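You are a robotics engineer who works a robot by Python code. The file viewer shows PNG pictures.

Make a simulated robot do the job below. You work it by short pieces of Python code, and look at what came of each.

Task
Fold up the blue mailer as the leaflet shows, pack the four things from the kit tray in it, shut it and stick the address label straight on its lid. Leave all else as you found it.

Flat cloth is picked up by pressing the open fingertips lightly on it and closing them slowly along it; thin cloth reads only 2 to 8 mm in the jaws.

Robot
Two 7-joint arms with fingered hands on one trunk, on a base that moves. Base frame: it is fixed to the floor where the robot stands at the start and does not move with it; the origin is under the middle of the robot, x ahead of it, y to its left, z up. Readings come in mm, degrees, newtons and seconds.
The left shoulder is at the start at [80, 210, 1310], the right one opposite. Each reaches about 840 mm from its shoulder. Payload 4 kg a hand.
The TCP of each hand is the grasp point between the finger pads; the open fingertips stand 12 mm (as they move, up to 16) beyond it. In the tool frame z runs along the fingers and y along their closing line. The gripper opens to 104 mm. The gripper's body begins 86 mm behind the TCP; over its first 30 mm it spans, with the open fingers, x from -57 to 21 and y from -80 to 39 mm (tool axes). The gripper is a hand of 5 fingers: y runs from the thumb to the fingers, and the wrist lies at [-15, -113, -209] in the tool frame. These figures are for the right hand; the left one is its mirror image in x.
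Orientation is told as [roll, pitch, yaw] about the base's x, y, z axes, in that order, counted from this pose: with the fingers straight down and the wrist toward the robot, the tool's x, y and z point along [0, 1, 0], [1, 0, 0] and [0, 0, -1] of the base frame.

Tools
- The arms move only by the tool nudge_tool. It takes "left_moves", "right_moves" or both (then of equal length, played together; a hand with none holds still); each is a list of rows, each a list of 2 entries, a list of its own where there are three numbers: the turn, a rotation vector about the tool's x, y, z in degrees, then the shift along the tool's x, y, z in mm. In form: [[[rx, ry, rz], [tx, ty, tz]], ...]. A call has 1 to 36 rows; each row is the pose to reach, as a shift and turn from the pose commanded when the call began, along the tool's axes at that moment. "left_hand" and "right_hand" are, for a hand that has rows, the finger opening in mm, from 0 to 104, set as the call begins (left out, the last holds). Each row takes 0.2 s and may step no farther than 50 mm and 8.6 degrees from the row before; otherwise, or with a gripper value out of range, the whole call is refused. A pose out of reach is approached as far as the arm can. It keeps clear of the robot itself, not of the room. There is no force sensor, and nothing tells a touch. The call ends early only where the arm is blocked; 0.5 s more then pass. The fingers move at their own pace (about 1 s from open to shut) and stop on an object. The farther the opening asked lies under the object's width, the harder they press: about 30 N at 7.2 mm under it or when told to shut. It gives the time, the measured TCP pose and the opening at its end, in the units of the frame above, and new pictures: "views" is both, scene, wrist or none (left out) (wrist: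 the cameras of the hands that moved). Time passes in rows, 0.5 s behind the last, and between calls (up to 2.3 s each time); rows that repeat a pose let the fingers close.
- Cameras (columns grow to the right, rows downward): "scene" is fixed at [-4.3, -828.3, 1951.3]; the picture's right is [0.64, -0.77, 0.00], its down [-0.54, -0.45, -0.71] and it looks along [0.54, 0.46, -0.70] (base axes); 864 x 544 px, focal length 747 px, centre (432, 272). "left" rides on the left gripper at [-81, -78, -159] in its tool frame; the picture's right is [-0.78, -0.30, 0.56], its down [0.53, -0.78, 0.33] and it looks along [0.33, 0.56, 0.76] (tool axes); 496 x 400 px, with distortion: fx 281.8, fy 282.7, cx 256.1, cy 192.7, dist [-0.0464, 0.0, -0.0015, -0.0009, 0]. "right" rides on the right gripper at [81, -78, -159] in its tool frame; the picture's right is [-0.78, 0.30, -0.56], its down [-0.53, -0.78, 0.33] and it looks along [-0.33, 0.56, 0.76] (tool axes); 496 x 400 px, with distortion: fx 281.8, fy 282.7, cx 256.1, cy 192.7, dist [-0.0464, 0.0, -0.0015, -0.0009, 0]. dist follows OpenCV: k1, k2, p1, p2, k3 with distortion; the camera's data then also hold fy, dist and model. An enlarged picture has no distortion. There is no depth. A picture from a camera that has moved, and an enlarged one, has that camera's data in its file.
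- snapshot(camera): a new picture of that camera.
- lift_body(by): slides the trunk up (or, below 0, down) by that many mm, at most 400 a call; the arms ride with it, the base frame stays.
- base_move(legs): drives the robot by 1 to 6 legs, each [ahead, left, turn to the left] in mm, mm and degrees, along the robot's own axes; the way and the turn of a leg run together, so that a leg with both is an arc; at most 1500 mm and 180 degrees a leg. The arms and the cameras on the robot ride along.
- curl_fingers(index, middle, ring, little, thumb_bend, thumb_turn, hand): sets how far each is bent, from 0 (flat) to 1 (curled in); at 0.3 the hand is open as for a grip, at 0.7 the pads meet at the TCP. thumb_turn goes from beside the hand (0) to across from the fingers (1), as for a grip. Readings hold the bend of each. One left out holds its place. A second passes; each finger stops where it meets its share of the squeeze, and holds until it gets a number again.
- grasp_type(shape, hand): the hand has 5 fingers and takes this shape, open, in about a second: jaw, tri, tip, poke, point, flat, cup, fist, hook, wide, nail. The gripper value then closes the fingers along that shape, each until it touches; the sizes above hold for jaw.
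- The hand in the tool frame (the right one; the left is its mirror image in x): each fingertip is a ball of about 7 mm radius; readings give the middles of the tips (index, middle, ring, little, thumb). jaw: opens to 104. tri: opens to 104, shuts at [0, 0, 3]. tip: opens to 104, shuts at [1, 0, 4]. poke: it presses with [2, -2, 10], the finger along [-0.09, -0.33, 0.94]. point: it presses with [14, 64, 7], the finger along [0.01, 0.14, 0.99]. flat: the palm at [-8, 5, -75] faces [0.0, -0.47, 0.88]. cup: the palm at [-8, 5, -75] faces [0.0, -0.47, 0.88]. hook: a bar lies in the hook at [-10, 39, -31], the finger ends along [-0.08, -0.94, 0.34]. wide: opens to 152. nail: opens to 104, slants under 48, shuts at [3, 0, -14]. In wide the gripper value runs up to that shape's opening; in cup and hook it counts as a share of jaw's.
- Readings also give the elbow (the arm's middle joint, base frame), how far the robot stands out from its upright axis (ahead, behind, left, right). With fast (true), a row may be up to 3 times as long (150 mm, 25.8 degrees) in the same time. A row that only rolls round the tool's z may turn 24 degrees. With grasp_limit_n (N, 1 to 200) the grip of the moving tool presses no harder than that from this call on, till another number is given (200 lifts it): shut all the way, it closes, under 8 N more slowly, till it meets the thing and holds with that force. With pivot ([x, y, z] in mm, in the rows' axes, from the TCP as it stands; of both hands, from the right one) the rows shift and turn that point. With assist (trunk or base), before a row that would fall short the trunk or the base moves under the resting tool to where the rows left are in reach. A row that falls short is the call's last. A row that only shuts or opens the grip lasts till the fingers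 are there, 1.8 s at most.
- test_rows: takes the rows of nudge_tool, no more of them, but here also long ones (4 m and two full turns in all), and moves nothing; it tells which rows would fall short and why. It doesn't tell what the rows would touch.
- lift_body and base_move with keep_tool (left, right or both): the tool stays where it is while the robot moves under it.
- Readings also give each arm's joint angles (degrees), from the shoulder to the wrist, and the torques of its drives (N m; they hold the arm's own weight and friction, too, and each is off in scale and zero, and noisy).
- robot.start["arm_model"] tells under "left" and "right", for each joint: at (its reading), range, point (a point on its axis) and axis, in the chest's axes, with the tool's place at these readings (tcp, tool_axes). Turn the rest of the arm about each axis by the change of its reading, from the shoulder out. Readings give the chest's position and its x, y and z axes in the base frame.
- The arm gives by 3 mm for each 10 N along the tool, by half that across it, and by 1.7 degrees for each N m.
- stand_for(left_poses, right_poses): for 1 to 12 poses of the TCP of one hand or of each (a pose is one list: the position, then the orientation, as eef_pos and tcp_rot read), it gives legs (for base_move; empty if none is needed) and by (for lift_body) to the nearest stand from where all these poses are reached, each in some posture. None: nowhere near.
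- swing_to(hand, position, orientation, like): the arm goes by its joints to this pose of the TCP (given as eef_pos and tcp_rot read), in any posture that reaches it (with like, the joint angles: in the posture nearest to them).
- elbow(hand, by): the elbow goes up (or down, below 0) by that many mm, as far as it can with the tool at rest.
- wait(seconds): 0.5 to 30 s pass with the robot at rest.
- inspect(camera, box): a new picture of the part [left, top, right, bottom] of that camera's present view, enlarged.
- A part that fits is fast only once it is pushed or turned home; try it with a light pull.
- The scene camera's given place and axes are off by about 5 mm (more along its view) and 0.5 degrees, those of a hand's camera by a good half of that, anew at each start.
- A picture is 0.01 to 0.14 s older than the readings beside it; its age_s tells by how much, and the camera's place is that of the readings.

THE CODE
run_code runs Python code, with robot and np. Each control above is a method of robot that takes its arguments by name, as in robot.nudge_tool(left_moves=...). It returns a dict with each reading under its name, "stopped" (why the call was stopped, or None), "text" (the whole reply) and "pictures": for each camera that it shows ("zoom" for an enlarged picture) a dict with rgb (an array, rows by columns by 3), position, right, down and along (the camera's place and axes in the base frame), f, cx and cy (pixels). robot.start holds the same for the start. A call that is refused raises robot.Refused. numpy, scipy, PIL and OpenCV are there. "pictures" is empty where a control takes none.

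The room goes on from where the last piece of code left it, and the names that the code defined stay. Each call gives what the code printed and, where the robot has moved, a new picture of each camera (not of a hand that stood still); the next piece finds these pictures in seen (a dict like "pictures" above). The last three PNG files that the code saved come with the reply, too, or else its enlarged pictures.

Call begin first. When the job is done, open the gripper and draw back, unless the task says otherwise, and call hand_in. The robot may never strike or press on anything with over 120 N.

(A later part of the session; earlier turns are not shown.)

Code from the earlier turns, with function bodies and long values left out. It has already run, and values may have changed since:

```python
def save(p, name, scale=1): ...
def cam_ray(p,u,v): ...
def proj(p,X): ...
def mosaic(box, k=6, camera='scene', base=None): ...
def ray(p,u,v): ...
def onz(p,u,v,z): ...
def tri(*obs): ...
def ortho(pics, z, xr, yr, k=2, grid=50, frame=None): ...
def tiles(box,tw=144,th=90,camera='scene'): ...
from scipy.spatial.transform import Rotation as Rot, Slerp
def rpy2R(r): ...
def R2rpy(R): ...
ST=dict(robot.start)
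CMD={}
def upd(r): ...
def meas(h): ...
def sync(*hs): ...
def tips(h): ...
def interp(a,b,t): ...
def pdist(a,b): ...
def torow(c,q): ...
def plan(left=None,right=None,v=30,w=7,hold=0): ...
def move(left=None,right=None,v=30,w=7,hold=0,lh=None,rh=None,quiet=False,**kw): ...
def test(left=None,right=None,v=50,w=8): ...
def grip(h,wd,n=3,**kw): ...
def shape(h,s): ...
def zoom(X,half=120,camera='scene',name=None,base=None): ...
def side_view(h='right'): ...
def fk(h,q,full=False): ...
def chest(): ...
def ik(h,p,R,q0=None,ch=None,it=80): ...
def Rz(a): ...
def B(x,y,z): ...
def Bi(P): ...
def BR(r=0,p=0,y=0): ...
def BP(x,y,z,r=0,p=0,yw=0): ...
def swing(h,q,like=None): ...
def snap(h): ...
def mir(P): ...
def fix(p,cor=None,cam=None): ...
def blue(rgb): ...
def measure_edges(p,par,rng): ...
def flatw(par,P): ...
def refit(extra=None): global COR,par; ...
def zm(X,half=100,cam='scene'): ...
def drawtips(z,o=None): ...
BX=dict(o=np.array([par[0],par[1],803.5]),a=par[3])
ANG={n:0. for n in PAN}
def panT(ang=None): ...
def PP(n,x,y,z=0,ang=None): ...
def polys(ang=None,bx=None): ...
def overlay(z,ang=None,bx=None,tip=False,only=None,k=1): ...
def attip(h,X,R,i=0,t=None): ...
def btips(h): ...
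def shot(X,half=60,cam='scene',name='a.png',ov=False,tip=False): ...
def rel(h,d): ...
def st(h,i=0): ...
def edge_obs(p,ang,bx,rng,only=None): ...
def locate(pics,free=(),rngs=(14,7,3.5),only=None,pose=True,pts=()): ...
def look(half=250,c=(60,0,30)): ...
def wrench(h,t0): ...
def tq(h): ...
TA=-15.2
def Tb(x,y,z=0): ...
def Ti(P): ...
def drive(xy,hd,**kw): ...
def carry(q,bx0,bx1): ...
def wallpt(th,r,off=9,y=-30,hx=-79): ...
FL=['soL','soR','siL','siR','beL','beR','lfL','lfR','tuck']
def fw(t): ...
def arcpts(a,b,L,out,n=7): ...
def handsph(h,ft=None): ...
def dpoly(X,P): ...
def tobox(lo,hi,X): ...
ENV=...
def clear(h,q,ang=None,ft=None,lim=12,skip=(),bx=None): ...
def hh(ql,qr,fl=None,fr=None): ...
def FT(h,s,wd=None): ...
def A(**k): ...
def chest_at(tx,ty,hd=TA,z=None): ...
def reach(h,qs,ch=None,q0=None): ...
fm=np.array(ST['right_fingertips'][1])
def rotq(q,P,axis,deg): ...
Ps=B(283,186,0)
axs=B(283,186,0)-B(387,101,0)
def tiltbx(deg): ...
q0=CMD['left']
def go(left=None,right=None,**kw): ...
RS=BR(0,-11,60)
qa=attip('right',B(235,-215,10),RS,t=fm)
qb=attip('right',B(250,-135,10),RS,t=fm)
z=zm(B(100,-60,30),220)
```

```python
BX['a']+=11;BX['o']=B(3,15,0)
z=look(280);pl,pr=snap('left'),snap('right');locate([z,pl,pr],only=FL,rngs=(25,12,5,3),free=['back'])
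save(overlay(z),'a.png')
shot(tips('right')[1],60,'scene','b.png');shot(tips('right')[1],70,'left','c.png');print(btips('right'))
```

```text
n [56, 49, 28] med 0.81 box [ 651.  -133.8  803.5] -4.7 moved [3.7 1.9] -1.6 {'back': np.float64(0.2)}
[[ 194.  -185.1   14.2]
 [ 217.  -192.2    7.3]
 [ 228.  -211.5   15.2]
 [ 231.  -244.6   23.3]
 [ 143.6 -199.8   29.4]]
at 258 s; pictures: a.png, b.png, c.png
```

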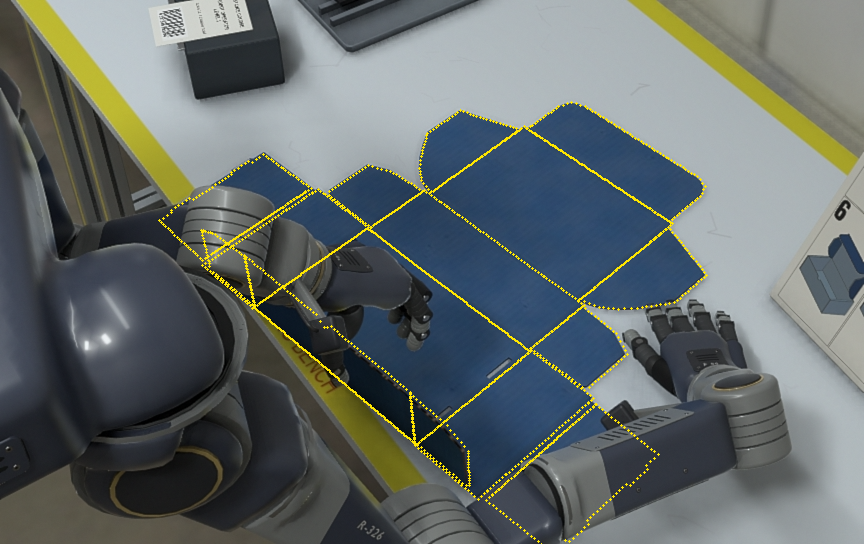

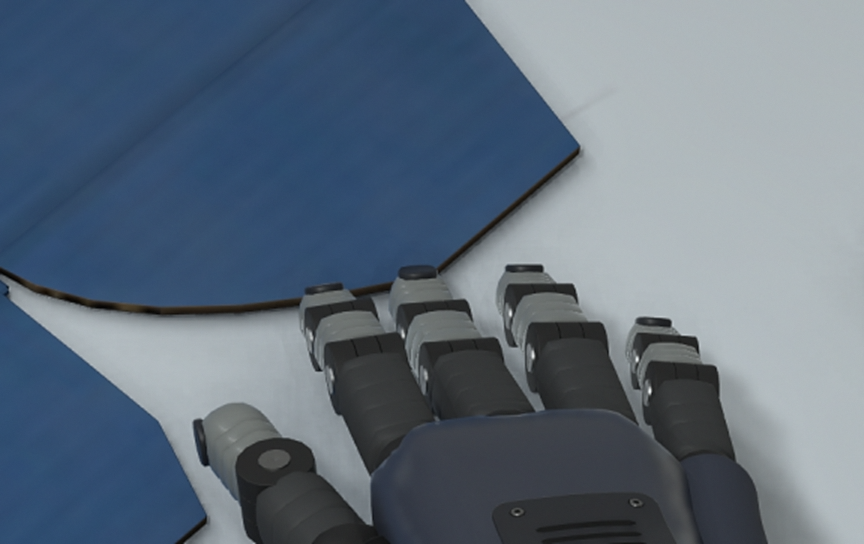

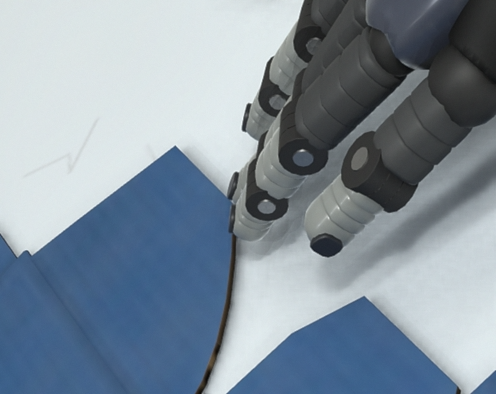

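```python
move(right=[rel('right',[-15,-30,30]),rel('right',[-60,-60,150])],quiet=True)
shape('right','tri');shape('left','tri');grip('left',50,1);grip('right',50,4)
go(left=BP(-79,90,140),right=BP(-40,-260,160),quiet=True)
go(right=BP(-79,-100,140),quiet=True)
z=look(280);pl,pr=snap('left'),snap('right');locate([z,pl,pr],only=FL)
print(hh(BP(-79,100,56),BP(-79,-100,56)))
go(left=BP(-79,100,58),right=BP(-79,-100,58),v=15)
save(np.hstack([overlay(snap('left')),overlay(snap('right'))]),'a.png')
```

```text
n [63, 29, 27] med 0.64 box [ 650.6 -131.6  803.5] -5.0 moved [-0.5  2.2] -0.3 {}
('cam', 'cam', -19)
left at [579.4 -26.2 862.7] err [-1.2 -1.1  1.2] rot err 0.3 grip 50.2 q [-11. -30.  -8. 132. -20. -70.  28.]
right at [ 562.9 -224.6  860.3] err [-0.3 -0.3 -1.2] rot err 0.4 grip 50.5 q [  3. -11. -41. 119. -23. -76.  24.]
at 273 s; pictures: scene, right, left, a.png
```

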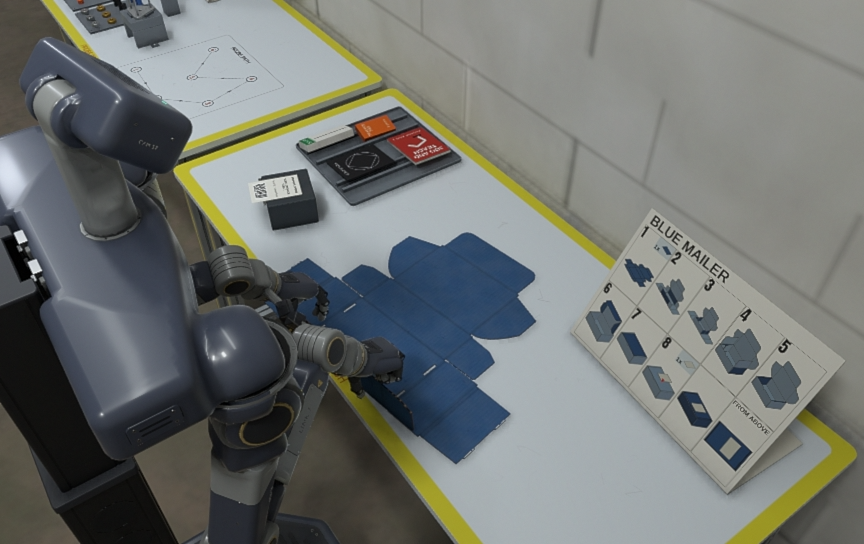

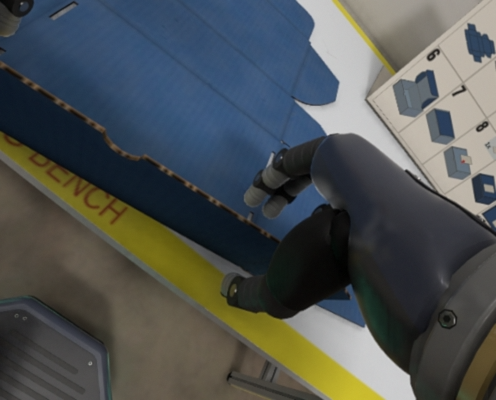

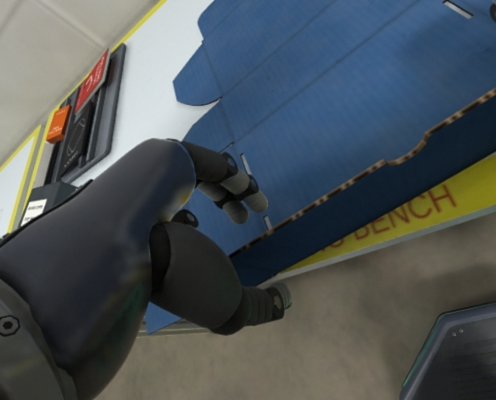

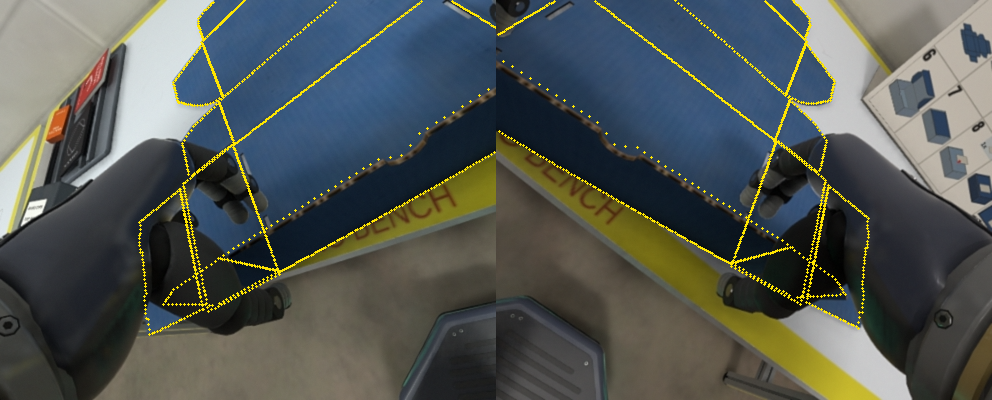

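```python
go(left=BP(-82,100,58,-14),right=BP(-82,-100,58,14),quiet=True);print(hh(CMD['left'],CMD['right']))
def grip2(wd,n=4,**kw): return upd(robot.nudge_tool(left_moves=[[[0,0,0],[0,0,0]]]*n,right_moves=[[[0,0,0],[0,0,0]]]*n,left_hand=wd,right_hand=wd,**kw))
grip2(0,5,grasp_limit_n=10)
b0=dict(BX);b1=dict(o=Tb(135,5,1),a=-27)
bs=[dict(o=b0['o']+(b1['o']-b0['o'])*t,a=b0['a']+(b1['a']-b0['a'])*t) for t in(.33,.66,1)]
for b in bs: print(b['a'],[ (n,int(min(tobox(*ENV[e],P).min() for e in('disp','tray','leaf')))) for n,P in polys(bx=b).items() if n in('siL','tuck','lfR')])
ql,qr=CMD['left'],CMD['right']
go(left=[carry(ql,b0,b) for b in bs],right=[carry(qr,b0,b) for b in bs],v=6,w=2)
BX.update(b1)
grip2(50,3)
move(left=rel('left',[0,0,70]),right=rel('right',[0,0,70]),quiet=True)
go(right=BP(20,-330,170,0,0,40),quiet=True)
z=look(280);pl,pr=snap('left'),snap('right');locate([z,pl,pr],only=FL);save(overlay(z),'a.png')
```

```text
('cam', 'cam', 66)
-12.26160910131831 [('tuck', 115), ('siL', 78), ('lfR', 41)]
-19.520816558877947 [('tuck', 87), ('siL', 61), ('lfR', 39)]
-27.0 [('tuck', 58), ('siL', 41), ('lfR', 55)]
left at [662.6  35.4 863.8] err [-1.3 -0.4  2.3] rot err 0.3 grip 0.0 q [-15.  -6.  44. 114.  37. -87. -30.]
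right at [ 571.8 -141.4  859.7] err [-1.3  1.  -1.8] rot err 0.5 grip 0.0 q [  3.  -0. -63. 110. -32. -85.  73.]
n [60, 46, 43] med 0.72 box [689.3 -92.2 803.5] -27.0 moved [-1.3 -2.5] 0.0 {}
at 288 s; pictures: scene, right, left, a.png
```

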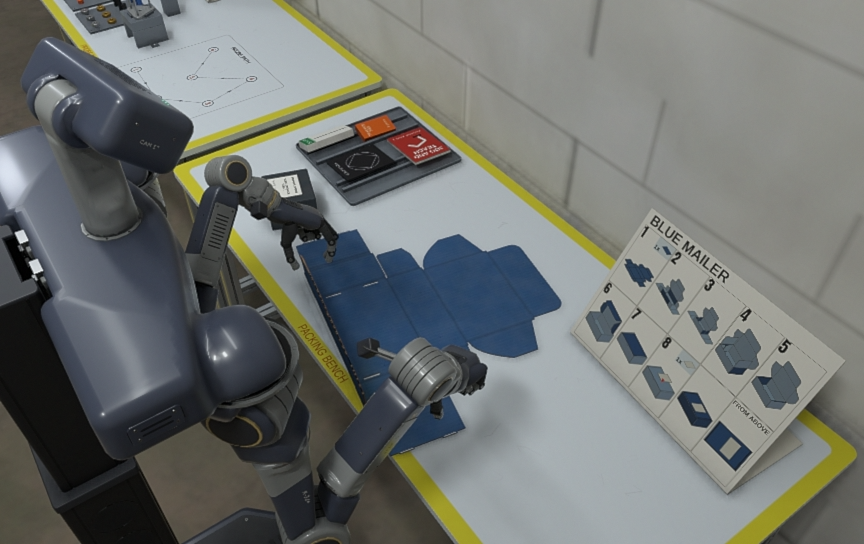

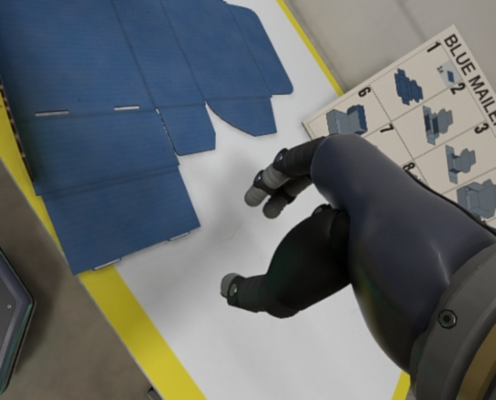

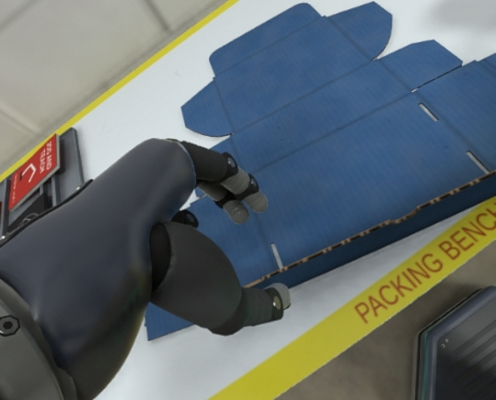

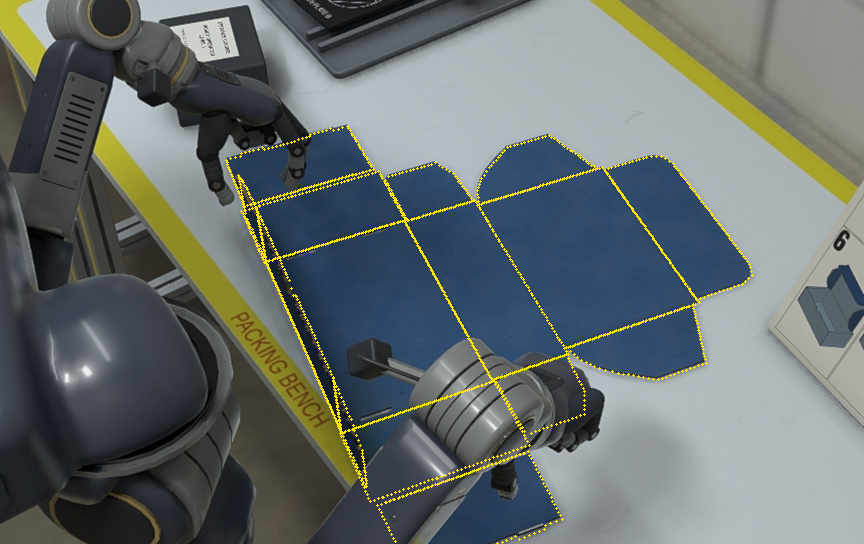

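```python
Ps=B(283,186,0);axs=B(283,186,0)-B(387,101,0)
def RY(deg): return Rz(BX['a'])@Rot.from_euler('y',deg,degrees=True).as_matrix()@Rz(-BX['a'])
def spat(phi,r=168,y=-100):
    t=min(1,phi/90)
    R=RY(-.55*phi)@BR(0,-28-9*t,75+22*t)
    c,s=np.cos(np.radians(phi)),np.sin(np.radians(phi))
    return attip('right',B(79+r*c+9*s,y,r*s-9*c),R,t=fm)
ff=FT('right','flat')
RS=BR(0,-28,75)
qa=attip('right',B(225,-225,24),RS,t=fm);qb=attip('right',B(250,-110,24),RS,t=fm)
for tx,ty in((-302,-132),(-270,-160)):
    ch=chest_at(tx,ty,z=1240)
    print(reach('right',[qa,qb]+[spat(p) for p in(20,40,60,80,100,110)],ch),reach('left',[BP(-79,-95,60),BP(-79,-95,160),BP(-10,-40,8)],ch))
print(clear('right',qa,ft=ff,bx=tiltbx(11),lim=30),clear('right',qb,ft=ff,bx=tiltbx(11),lim=30),clear('right',qb,ft=ff,lim=30))
for p in(20,40,60,80,100,110):
    a=A(back=p-min(11,p/5),lid=min(22,p/2.5));print(p,clear('right',spat(p),a,ff,lim=15),clear('left',BP(-10,-40,8),a,FT('left','jaw',40),lim=15,skip=('floor','table')),hh(BP(-10,-40,8),spat(p),FT('left','jaw',40),ff))
```

```text
[(0.0, 30, 32), (0.0, 22, 24), (0.0, 22, 24), (0.0, 39, 41), (0.0, 43, 56), (0.0, 42, 71), (0.0, 39, 85), (0.0, 33, 91)] [(0.0, 24, 122), (0.0, 12, 133), (0.0, 40, 106)]
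[(0.0, 35, 47), (0.0, 38, 40), (0.0, 38, 40), (0.0, 48, 53), (0.0, 46, 66), (0.0, 44, 79), (0.0, 41, 92), (0.0, 33, 98)] [(0.0, 18, 128), (0.0, 6, 140), (0.0, 34, 112)]
{'table': ('t', 6)} {'lid': ('mT', 17), 'lfR': ('i', 10), 'siR': ('cam', 17), 'table': ('t', 6)} {'lid': ('rT', 14), 'beR': ('t', 27), 'lfR': ('rT', 10), 'table': ('t', 6)}
20 {'lid': ('iT', -4), 'lfR': ('m', -9)} {'front': ('t', 9)} ('i', 'tT', 165)
40 {'lid': ('iT', -7), 'lfR': ('m', -9)} {'front': ('t', 9)} ('i', 'tT', 154)
60 {'lid': ('iT', -4), 'lfR': ('iT', -4)} {'front': ('t', 9)} ('palm', 'iT', 136)
80 {'lid': ('iT', -2), 'lfR': ('i', -7)} {'front': ('t', 9)} ('palm', 'iT', 104)
100 {'lid': ('iT', -1), 'lfR': ('i', -9)} {'front': ('t', 9)} ('palm', 'iT', 73)
110 {'lid': ('iT', 0), 'lfR': ('i', -9)} {'front': ('t', 9)} ('palm', 'iT', 59)
at 288 s; pictures: none, as the robot has not moved
```

```python
drive(Tb(-280,-150),TA)
shape('right','flat')
z=look(280);pl,pr=snap('left'),snap('right');locate([z,pl,pr],only=FL)
Ps=B(283,186,0);axs=B(283,186,0)-B(387,101,0)
RS=BR(0,-27,75)
qa=attip('right',B(225,-225,25),RS,t=fm);qb=attip('right',B(250,-105,25),RS,t=fm)
go(left=BP(-82,-95,130),right=attip('right',B(225,-225,90),RS,t=fm),quiet=True)
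go(left=BP(-82,-95,56),right=qa,v=15)
grip('left',0,5,grasp_limit_n=15)
q0=CMD['left']
go(left=[rotq(q0,Ps,axs,d) for d in(2,4,6,8,10,11.5)],v=6)
z=zm(B(80,-120,30),200);save(overlay(z,bx=tiltbx(11.5)),'a.png')
save(overlay(snap('right'),bx=tiltbx(11.5),k=2),'b.png')
```

```text
robot [254.8, -128.4, -14.8] [-276.6 -146. ]
n [52, 48, 36] med 1.41 box [690.2 -92.7 803.5] -26.9 moved [ 1.  -0.1] 0.1 {}
left at [ 575.5 -140.2  857.8] err [ 1.4  0.2 -1.7] rot err 0.3 grip 50.2 q [-43. -21.   3. 127. -16. -73.  29.]
right at [ 723.4 -449.7  764. ] err [-0.5  1.8  0.4] rot err 0.5 grip 0.0 q [  36.   28.  -26.   47.   80.  -73. -101.]
left at [ 593.9 -131.2  945. ] err [ 1.3  1.  -2.8] rot err 0.1 grip 0.2 q [ -33.    1.   15.  134.    4. -104.   12.]
at 303 s; pictures: scene, right, left, a.png, b.png
```

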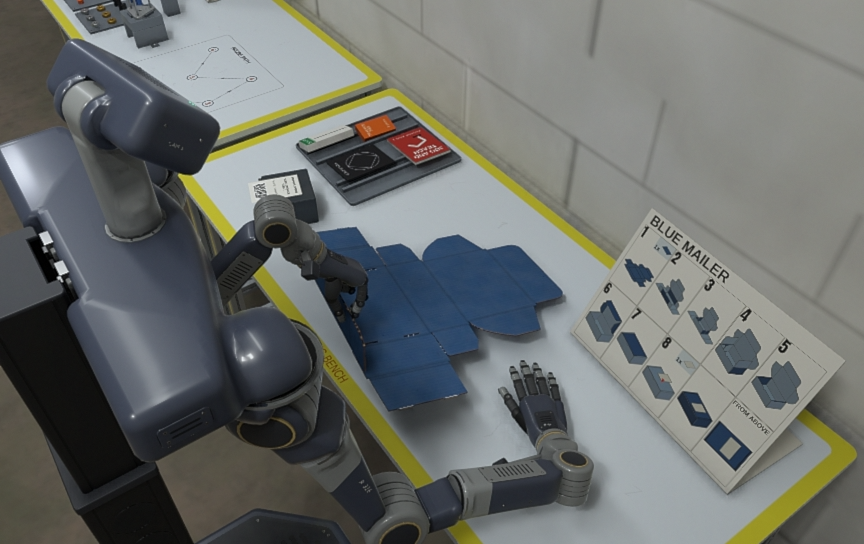

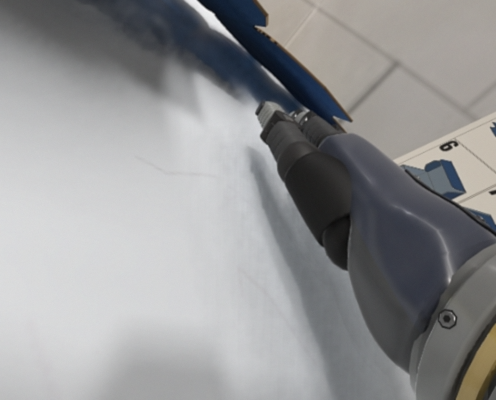

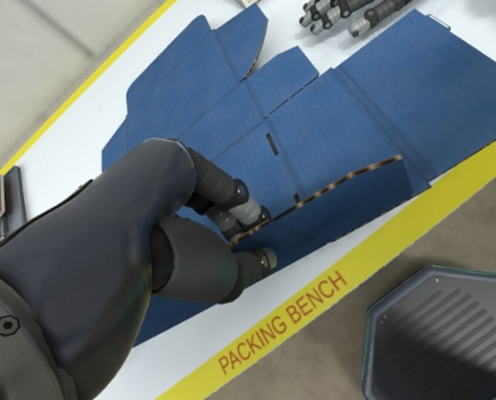

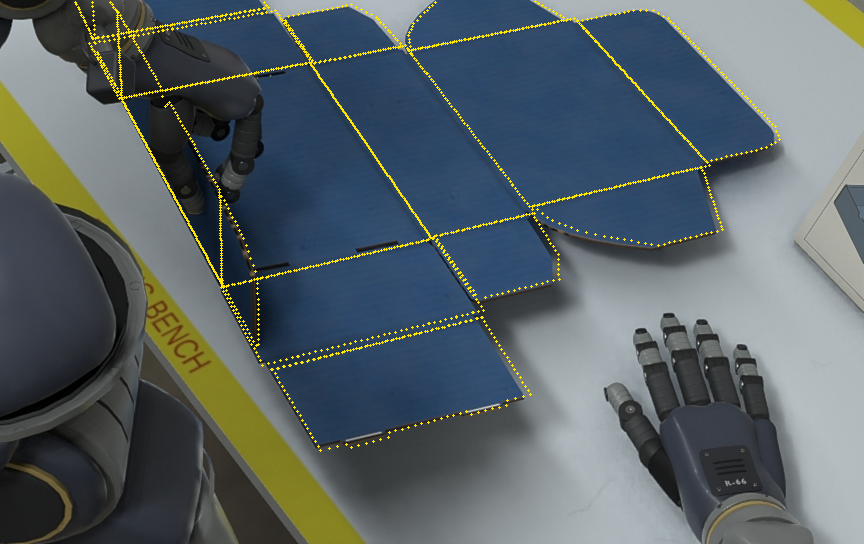

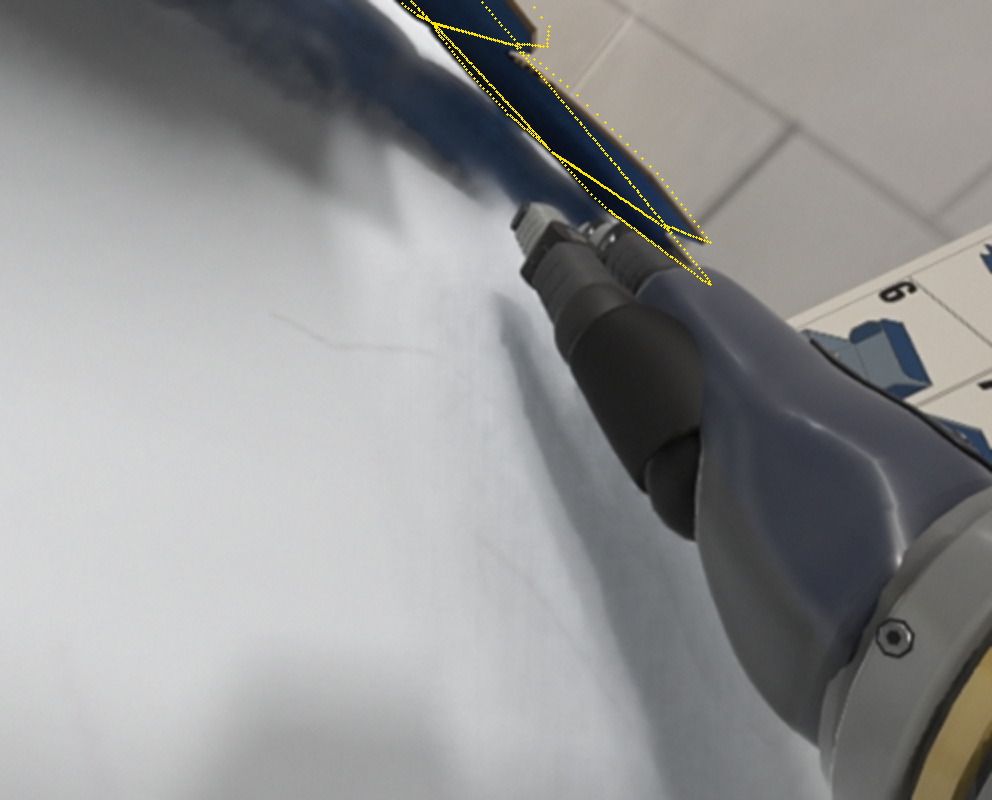

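```python
qb=attip('right',B(252,-108,25),BR(0,-27,77),t=fm)
go(right=qb,v=10)
go(left=[rotq(q0,Ps,axs,d) for d in(9,7,5,3,1.5,0.3)],v=5)
z=zm(B(100,-60,30),220);save(overlay(z),'a.png')
```

```text
right at [ 801.6 -358.8  765.5] err [-1.3  2.8  1.9] rot err 0.3 grip 0.0 q [ 18.  35. -27.  37.  86. -60. -99.]
left at [ 574.5 -139.6  860.9] err [ 0.1  0.7 -0.9] rot err 0.2 grip 0.2 q [-44. -20.   5. 127. -15. -74.  28.]
at 310 s; pictures: scene, right, left, a.png
```

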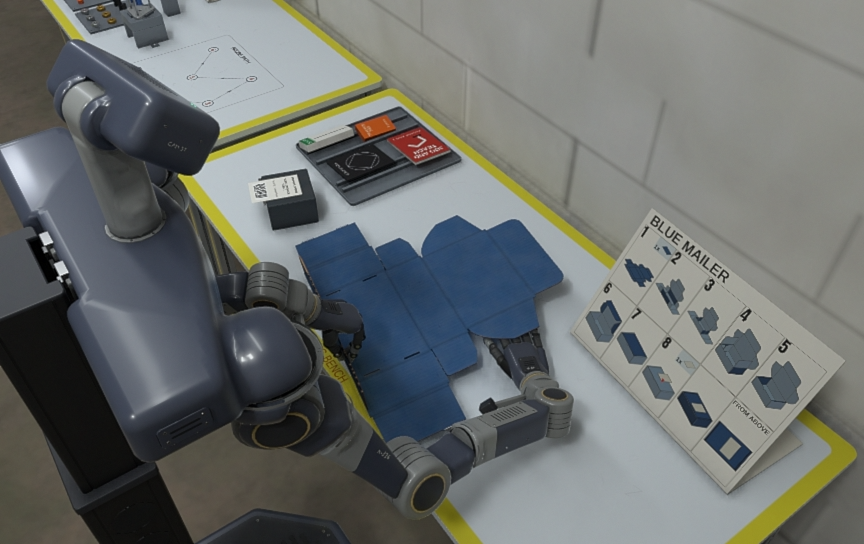

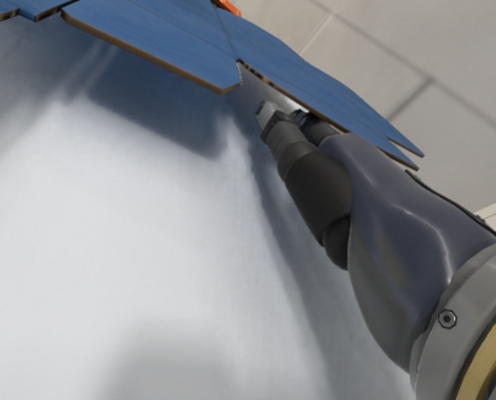

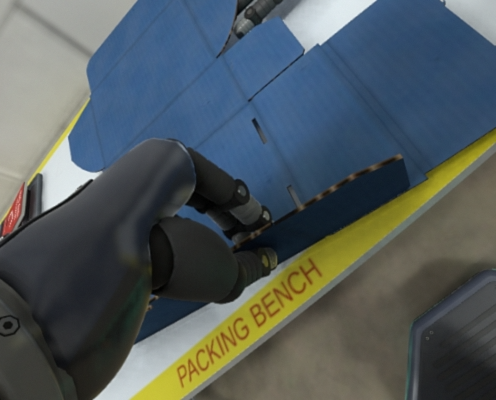

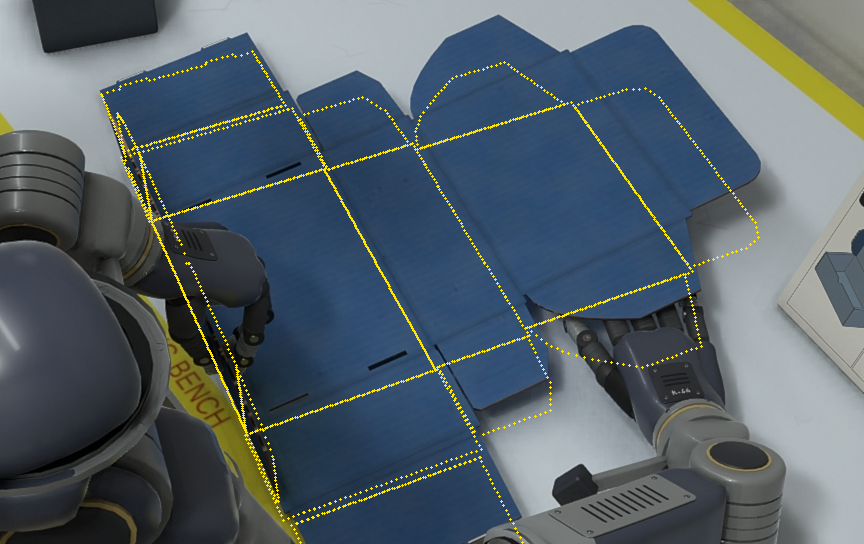

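```python
grip('left',70,4,grasp_limit_n=200)
go(left=[rel('left',[0,0,45]),BP(-5,-30,104)],quiet=True)
go(left=BP(-5,-30,35),v=20,quiet=True);tl=tq('left')
go(left=BP(-5,-30,3),v=5);print(wrench('left',tl),btips('left'))
go(right=[spat(p) for p in(20,30,40,50)],v=8)
ANG.update(back=40,lid=18)
z=zm(B(80,-40,60),220);save(overlay(z),'a.png')
```

```text
left at [ 674.9 -118.1  814.8] err [ 2.7 -0.9  8.3] rot err 0.5 grip 69.5 q [-33. -11.  17. 111.  -0. -63.   6.]
[-0.1  0.7 17.1] [[ 40.2 -37.8   7.6]
 [ 39.3 -20.6   7.8]
 [ -9.8  -5.1  65.6]
 [-10.9   7.7  73.4]
 [-45.9 -30.3   8.2]]
right at [ 800.7 -346.9  856. ] err [-0.7  1.4  1.6] rot err 0.5 grip 0.0 q [  23.   28.  -27.   60.   87.  -65. -117.]
at 321 s; pictures: scene, right, left, a.png
```

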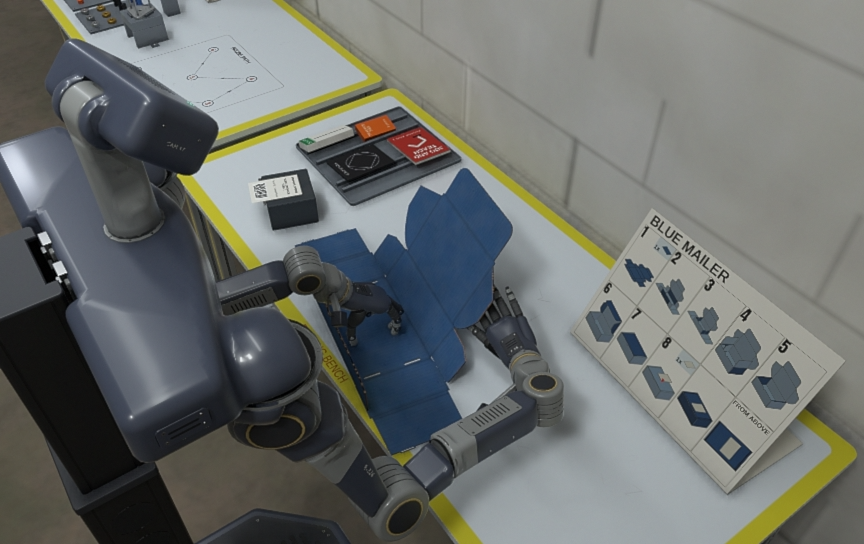

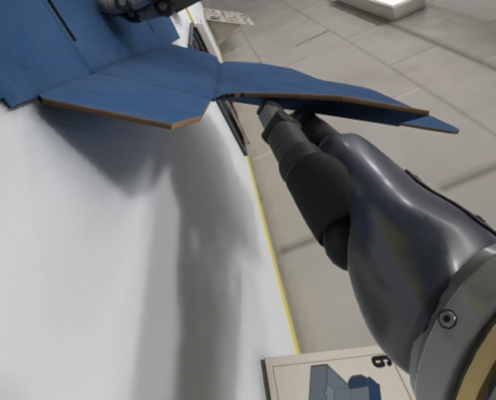

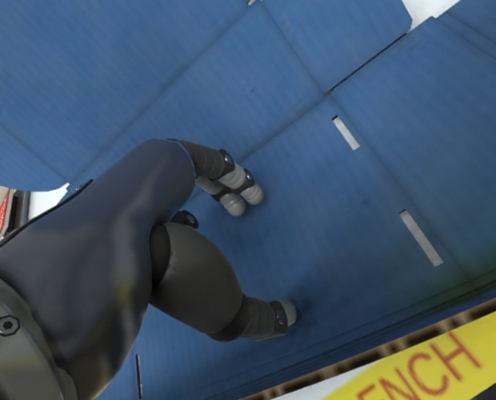

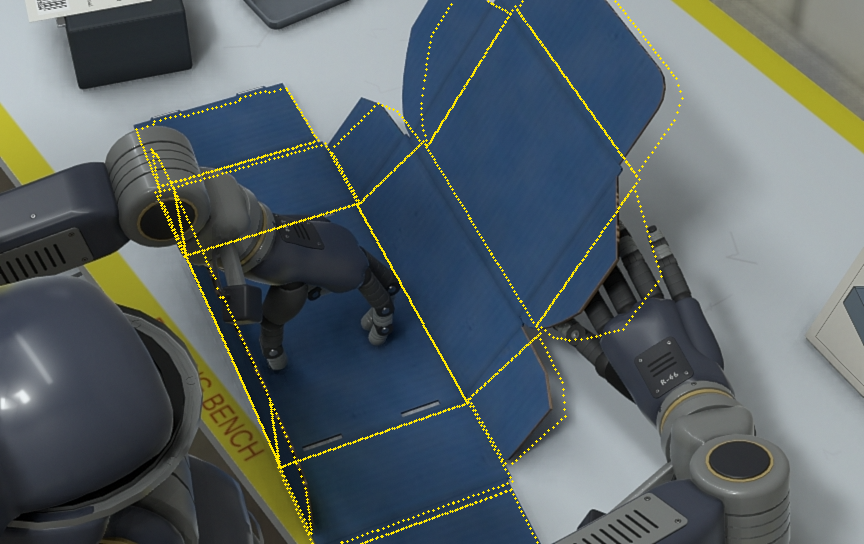

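```python
go(right=[spat(p) for p in(60,70,80,90,100)],v=8)
ANG.update(back=95,lid=12,lfR=20)
z=zm(B(40,-40,110),230);save(overlay(z),'a.png');print(wrench('left',tl))
```

```text
right at [ 722.7 -301.5  925.5] err [2.2 1.4 1.8] rot err 0.3 grip 96.1 q [  31.   10.  -29.   92.   76.  -74. -131.]
[-1.1 -0.  17.1]
at 326 s; pictures: scene, right, a.png
```

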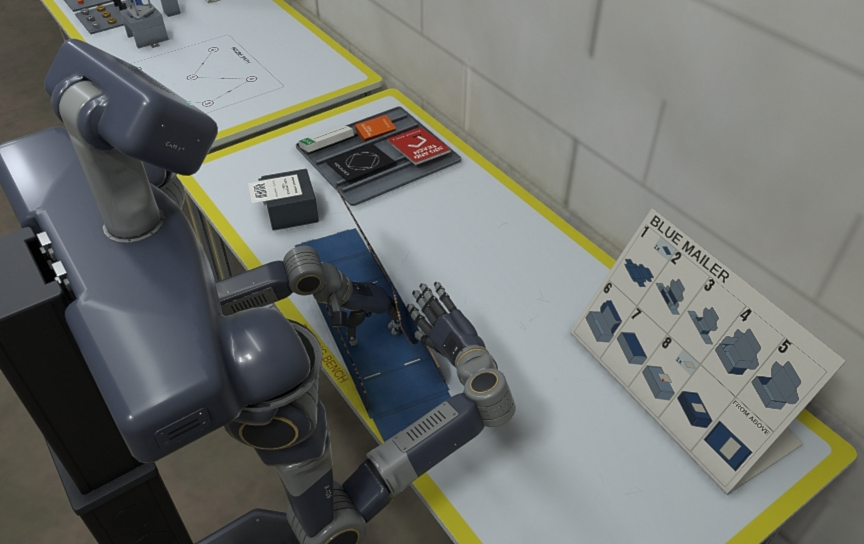

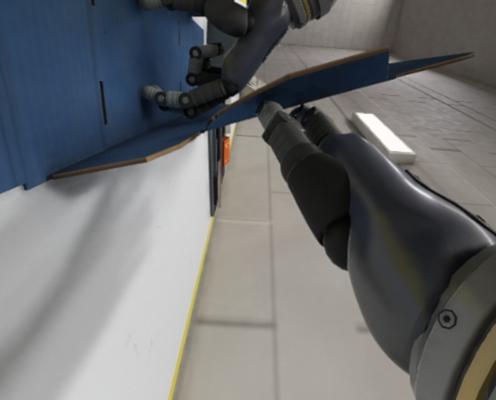

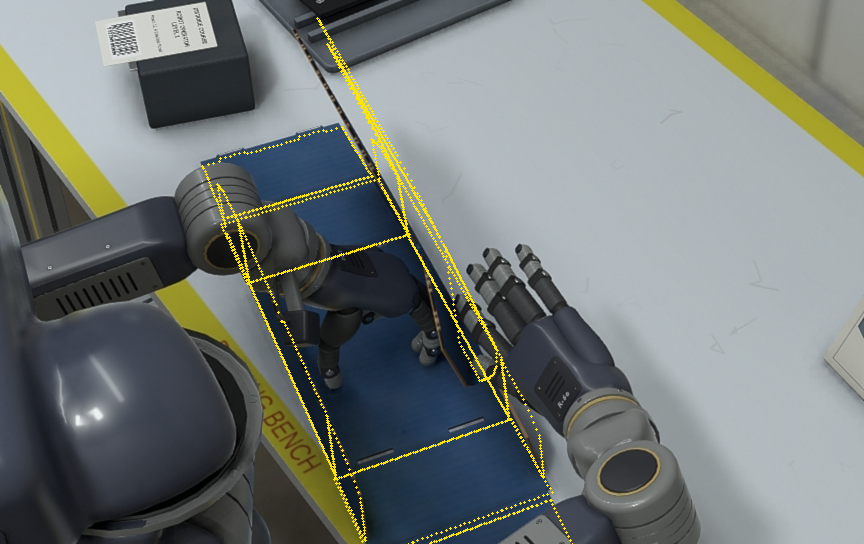

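```python
pr=snap('right');locate([pr],only=['none'],pose=False,free=['back','lid','lfR','tuck'],pts=[(pr,'beR',0,53,178),(pr,'beR',3,146,161),(pr,'lid',3,207,128),(pr,'lfR',5,387,50),(pr,'lid',2,389,79),(pr,'tuck',4,473,55)],rngs=(3,))
o1=overlay(pr,k=2)
go(right=[spat(p) for p in(90,75,60,45)],v=12,quiet=True)
go(left=[rel('left',[-5,0,105])],quiet=True)
ANG.update(back=66,lid=0,lfR=0,tuck=0)
QH=BP(-5,245,2,0,0,-35)
print(clear('left',QH,A(back=135,lid=10),FT('left','jaw',104),lim=40),clear('left',QH,A(back=110,lid=10),FT('left','jaw',104),lim=40))
go(left=[BP(-30,120,150),BP(-5,240,140,0,0,-35)],quiet=True)
shape('left','jaw');grip('left',104,2)
z=zm(B(40,0,80),260);pl,pr=snap('left'),snap('right');locate([z,pl,pr],only=FL,free=['back','lid','lfR'],rngs=(20,10,5,3))
save(o1,'a.png');save(overlay(z),'b.png');save(np.hstack([overlay(pl),overlay(pr)]),'c.png')
```

```text
n [0] med 0.17 box [690.2 -92.7 803.5] -26.9 moved [ 0. -0.] 0.0 {'back': np.float64(105.8), 'lid': np.float64(2.1), 'lfR': np.float64(17.0), 'tuck': np.float64(1.6)}
{'beL': ('i', 5), 'soL': ('iT', -7), 'stL': ('iT', -7), 'siL': ('tT', -8), 'table': ('mT', -7), 'disp': ('flange', 28)} {'beL': ('m', 18), 'soL': ('iT', -7), 'stL': ('iT', -7), 'siL': ('tT', -8), 'table': ('mT', -7), 'disp': ('flange', 28)}
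n [51, 33, 26] med 0.49 box [691.5 -90.2 803.5] -26.5 moved [-0.   2.8] 0.3 {'back': np.float64(62.4), 'lid': np.float64(-2.3), 'lfR': np.float64(13.2)}
at 336 s; pictures: scene, right, left, a.png, b.png, c.png
```

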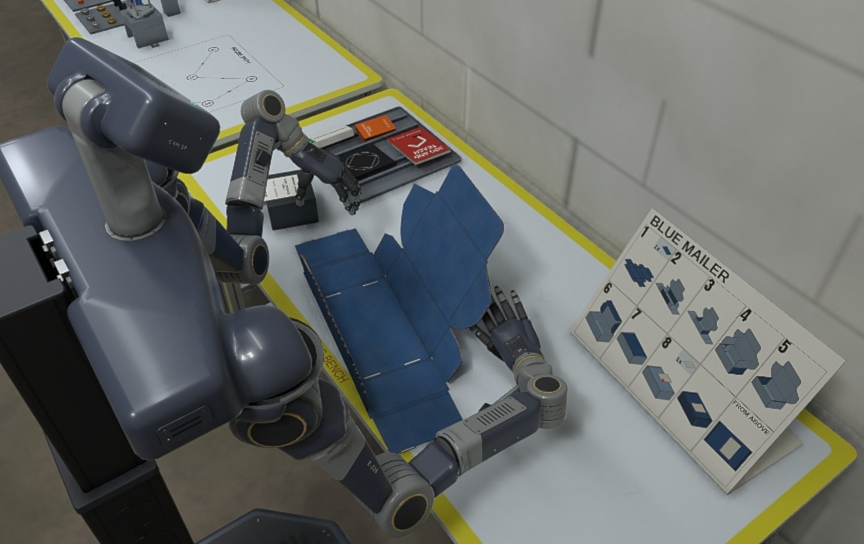

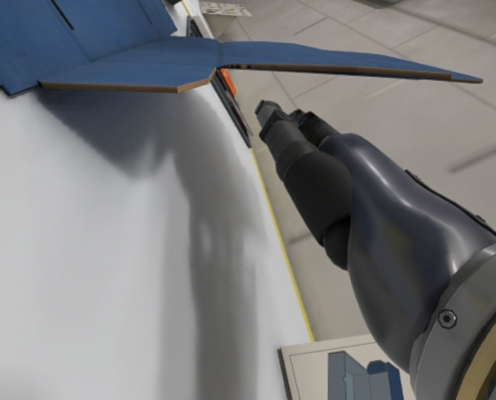

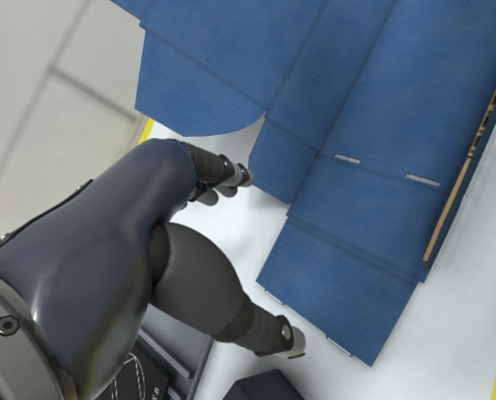

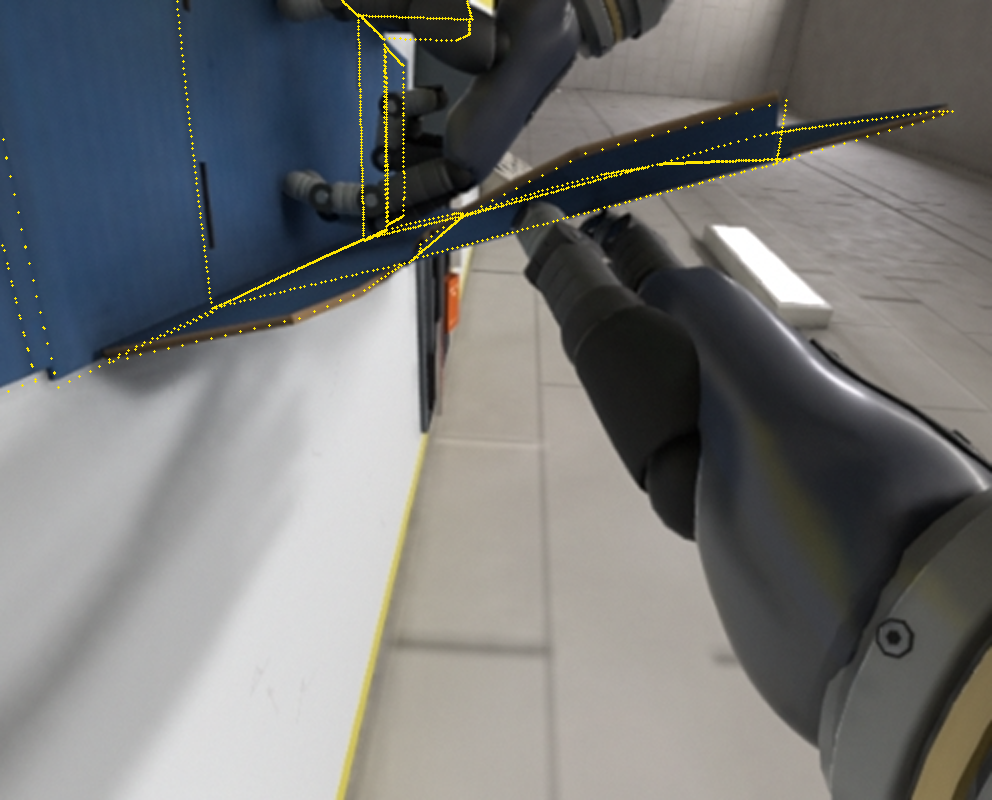

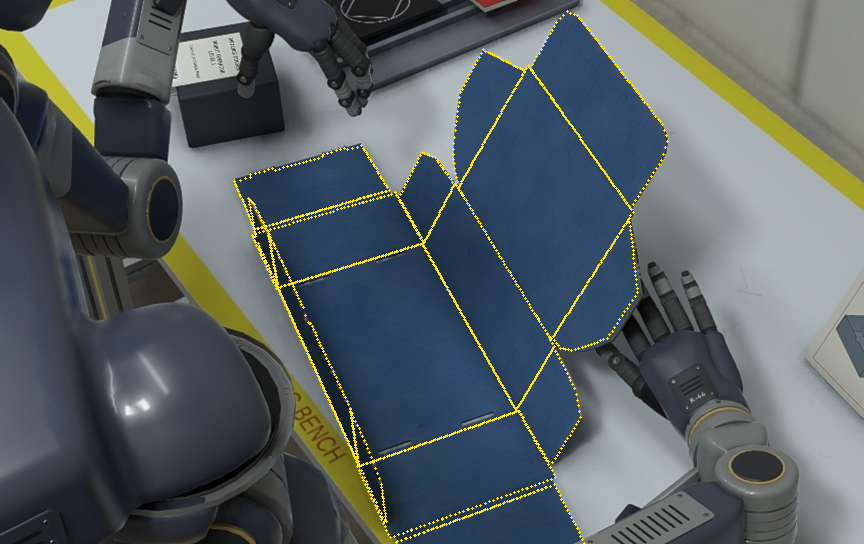

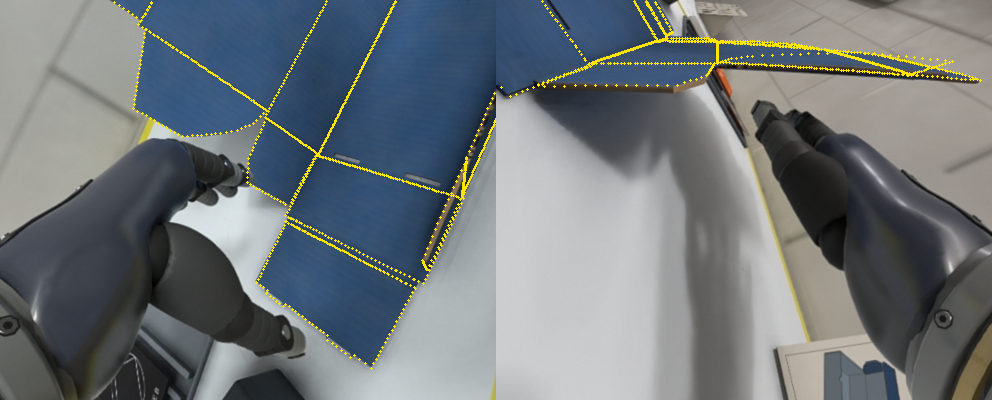

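```python
ANG['lfR']=0
def spat2(phi): return spat(phi,r=165,y=-55)
for p in(70,90,110,120,130):
    a=A(back=p+5,lid=3);print(p,clear('right',spat2(p),a,ff,lim=25),reach('right',spat2(p),q0=ST['right_joint angles']))
print(test(right=[spat2(p) for p in(50,70,90,110,130)]))
QH=BP(-5,248,1,0,0,-33)
go(left=BP(-5,248,20,0,0,-33),v=20,quiet=True);tl=tq('left')
go(left=QH,v=5);print(wrench('left',tl),btips('left'))
```

```text
70 {'lid': ('tT', -7), 'lfR': ('tT', -7)} [(0.0, 51, 69)]
90 {'lid': ('tT', -4), 'lfR': ('tT', -8)} [(0.0, 47, 82)]
110 {'lid': ('tT', -2), 'lfR': ('t', -5)} [(0.0, 36, 94)]
120 {'lid': ('tT', 0), 'lfR': ('t', -8)} [(0.0, 27, 98)]
130 {'lid': ('i', -1), 'lfR': ('t', -10)} [(0.0, 17, 100)]
every row is in reach
right fingertips at the last pose, as now bent (base frame): [[638.0, -139.0, 916.0], [649.0, -129.0, 936.0], [653.0, -138.0, 958.0], [653.0, -164.0, 980.0], [615.0, -182.0, 891.0]]
left at [798.3 133.4 812.6] err [ 0.5 -0.5  8.1] rot err 1.8 grip 94.7 q [ 34.  27.  14.  70.  33. -96. -87.]
[-4.2  1.2 19.2] [[ 39.8 211.3   8.2]
 [ 49.5 223.9   8.3]
 [ 60.3 239.4  11.2]
 [ 66.6 253.3  30.3]
 [-54.5 279.8   6.2]]
at 341 s; pictures: scene, left
```

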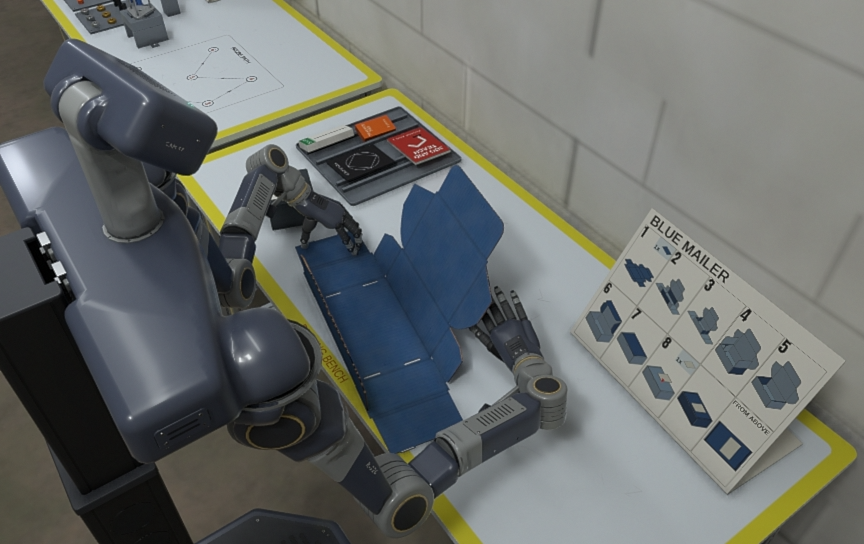

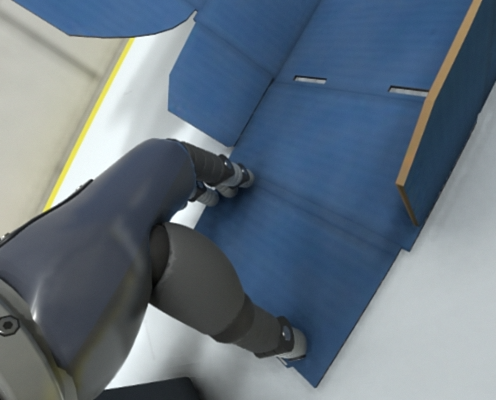

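```python
def armclear(h,ang,q=None):
    c,C=chest();P,Rt,pts,ax=fk(h,q if q is not None else ST[h+'_joint angles'],True);pts=c+pts@C.T
    X=np.vstack([np.linspace(pts[1],pts[3],8),np.linspace(pts[3],pts[5],10)])
    return min((int(dpoly(X,Pl).min()-55),n) for n,Pl in polys(ang).items())
print(armclear('left',A(back=136,lid=4)),armclear('left',A(back=120,lid=4)))
go(right=[spat2(p) for p in(50,60,70,80,90,100,110,117)],v=8)
ANG.update(back=122,lid=3)
z=zm(B(0,0,80),260);pr=snap('right');pl=snap('left')
save(overlay(z),'a.png');save(np.hstack([overlay(pl,k=1.6),overlay(pr,k=1.6)]),'b.png')
```

```text
(20, 'tuck') (77, 'lfL')
right at [ 706.9 -241.2  921.9] err [-0.6  0.9  3.2] rot err 0.2 grip 0.0 q [  25.    0.  -31.   98.   71.  -64. -141.]
at 350 s; pictures: scene, right, a.png, b.png
```

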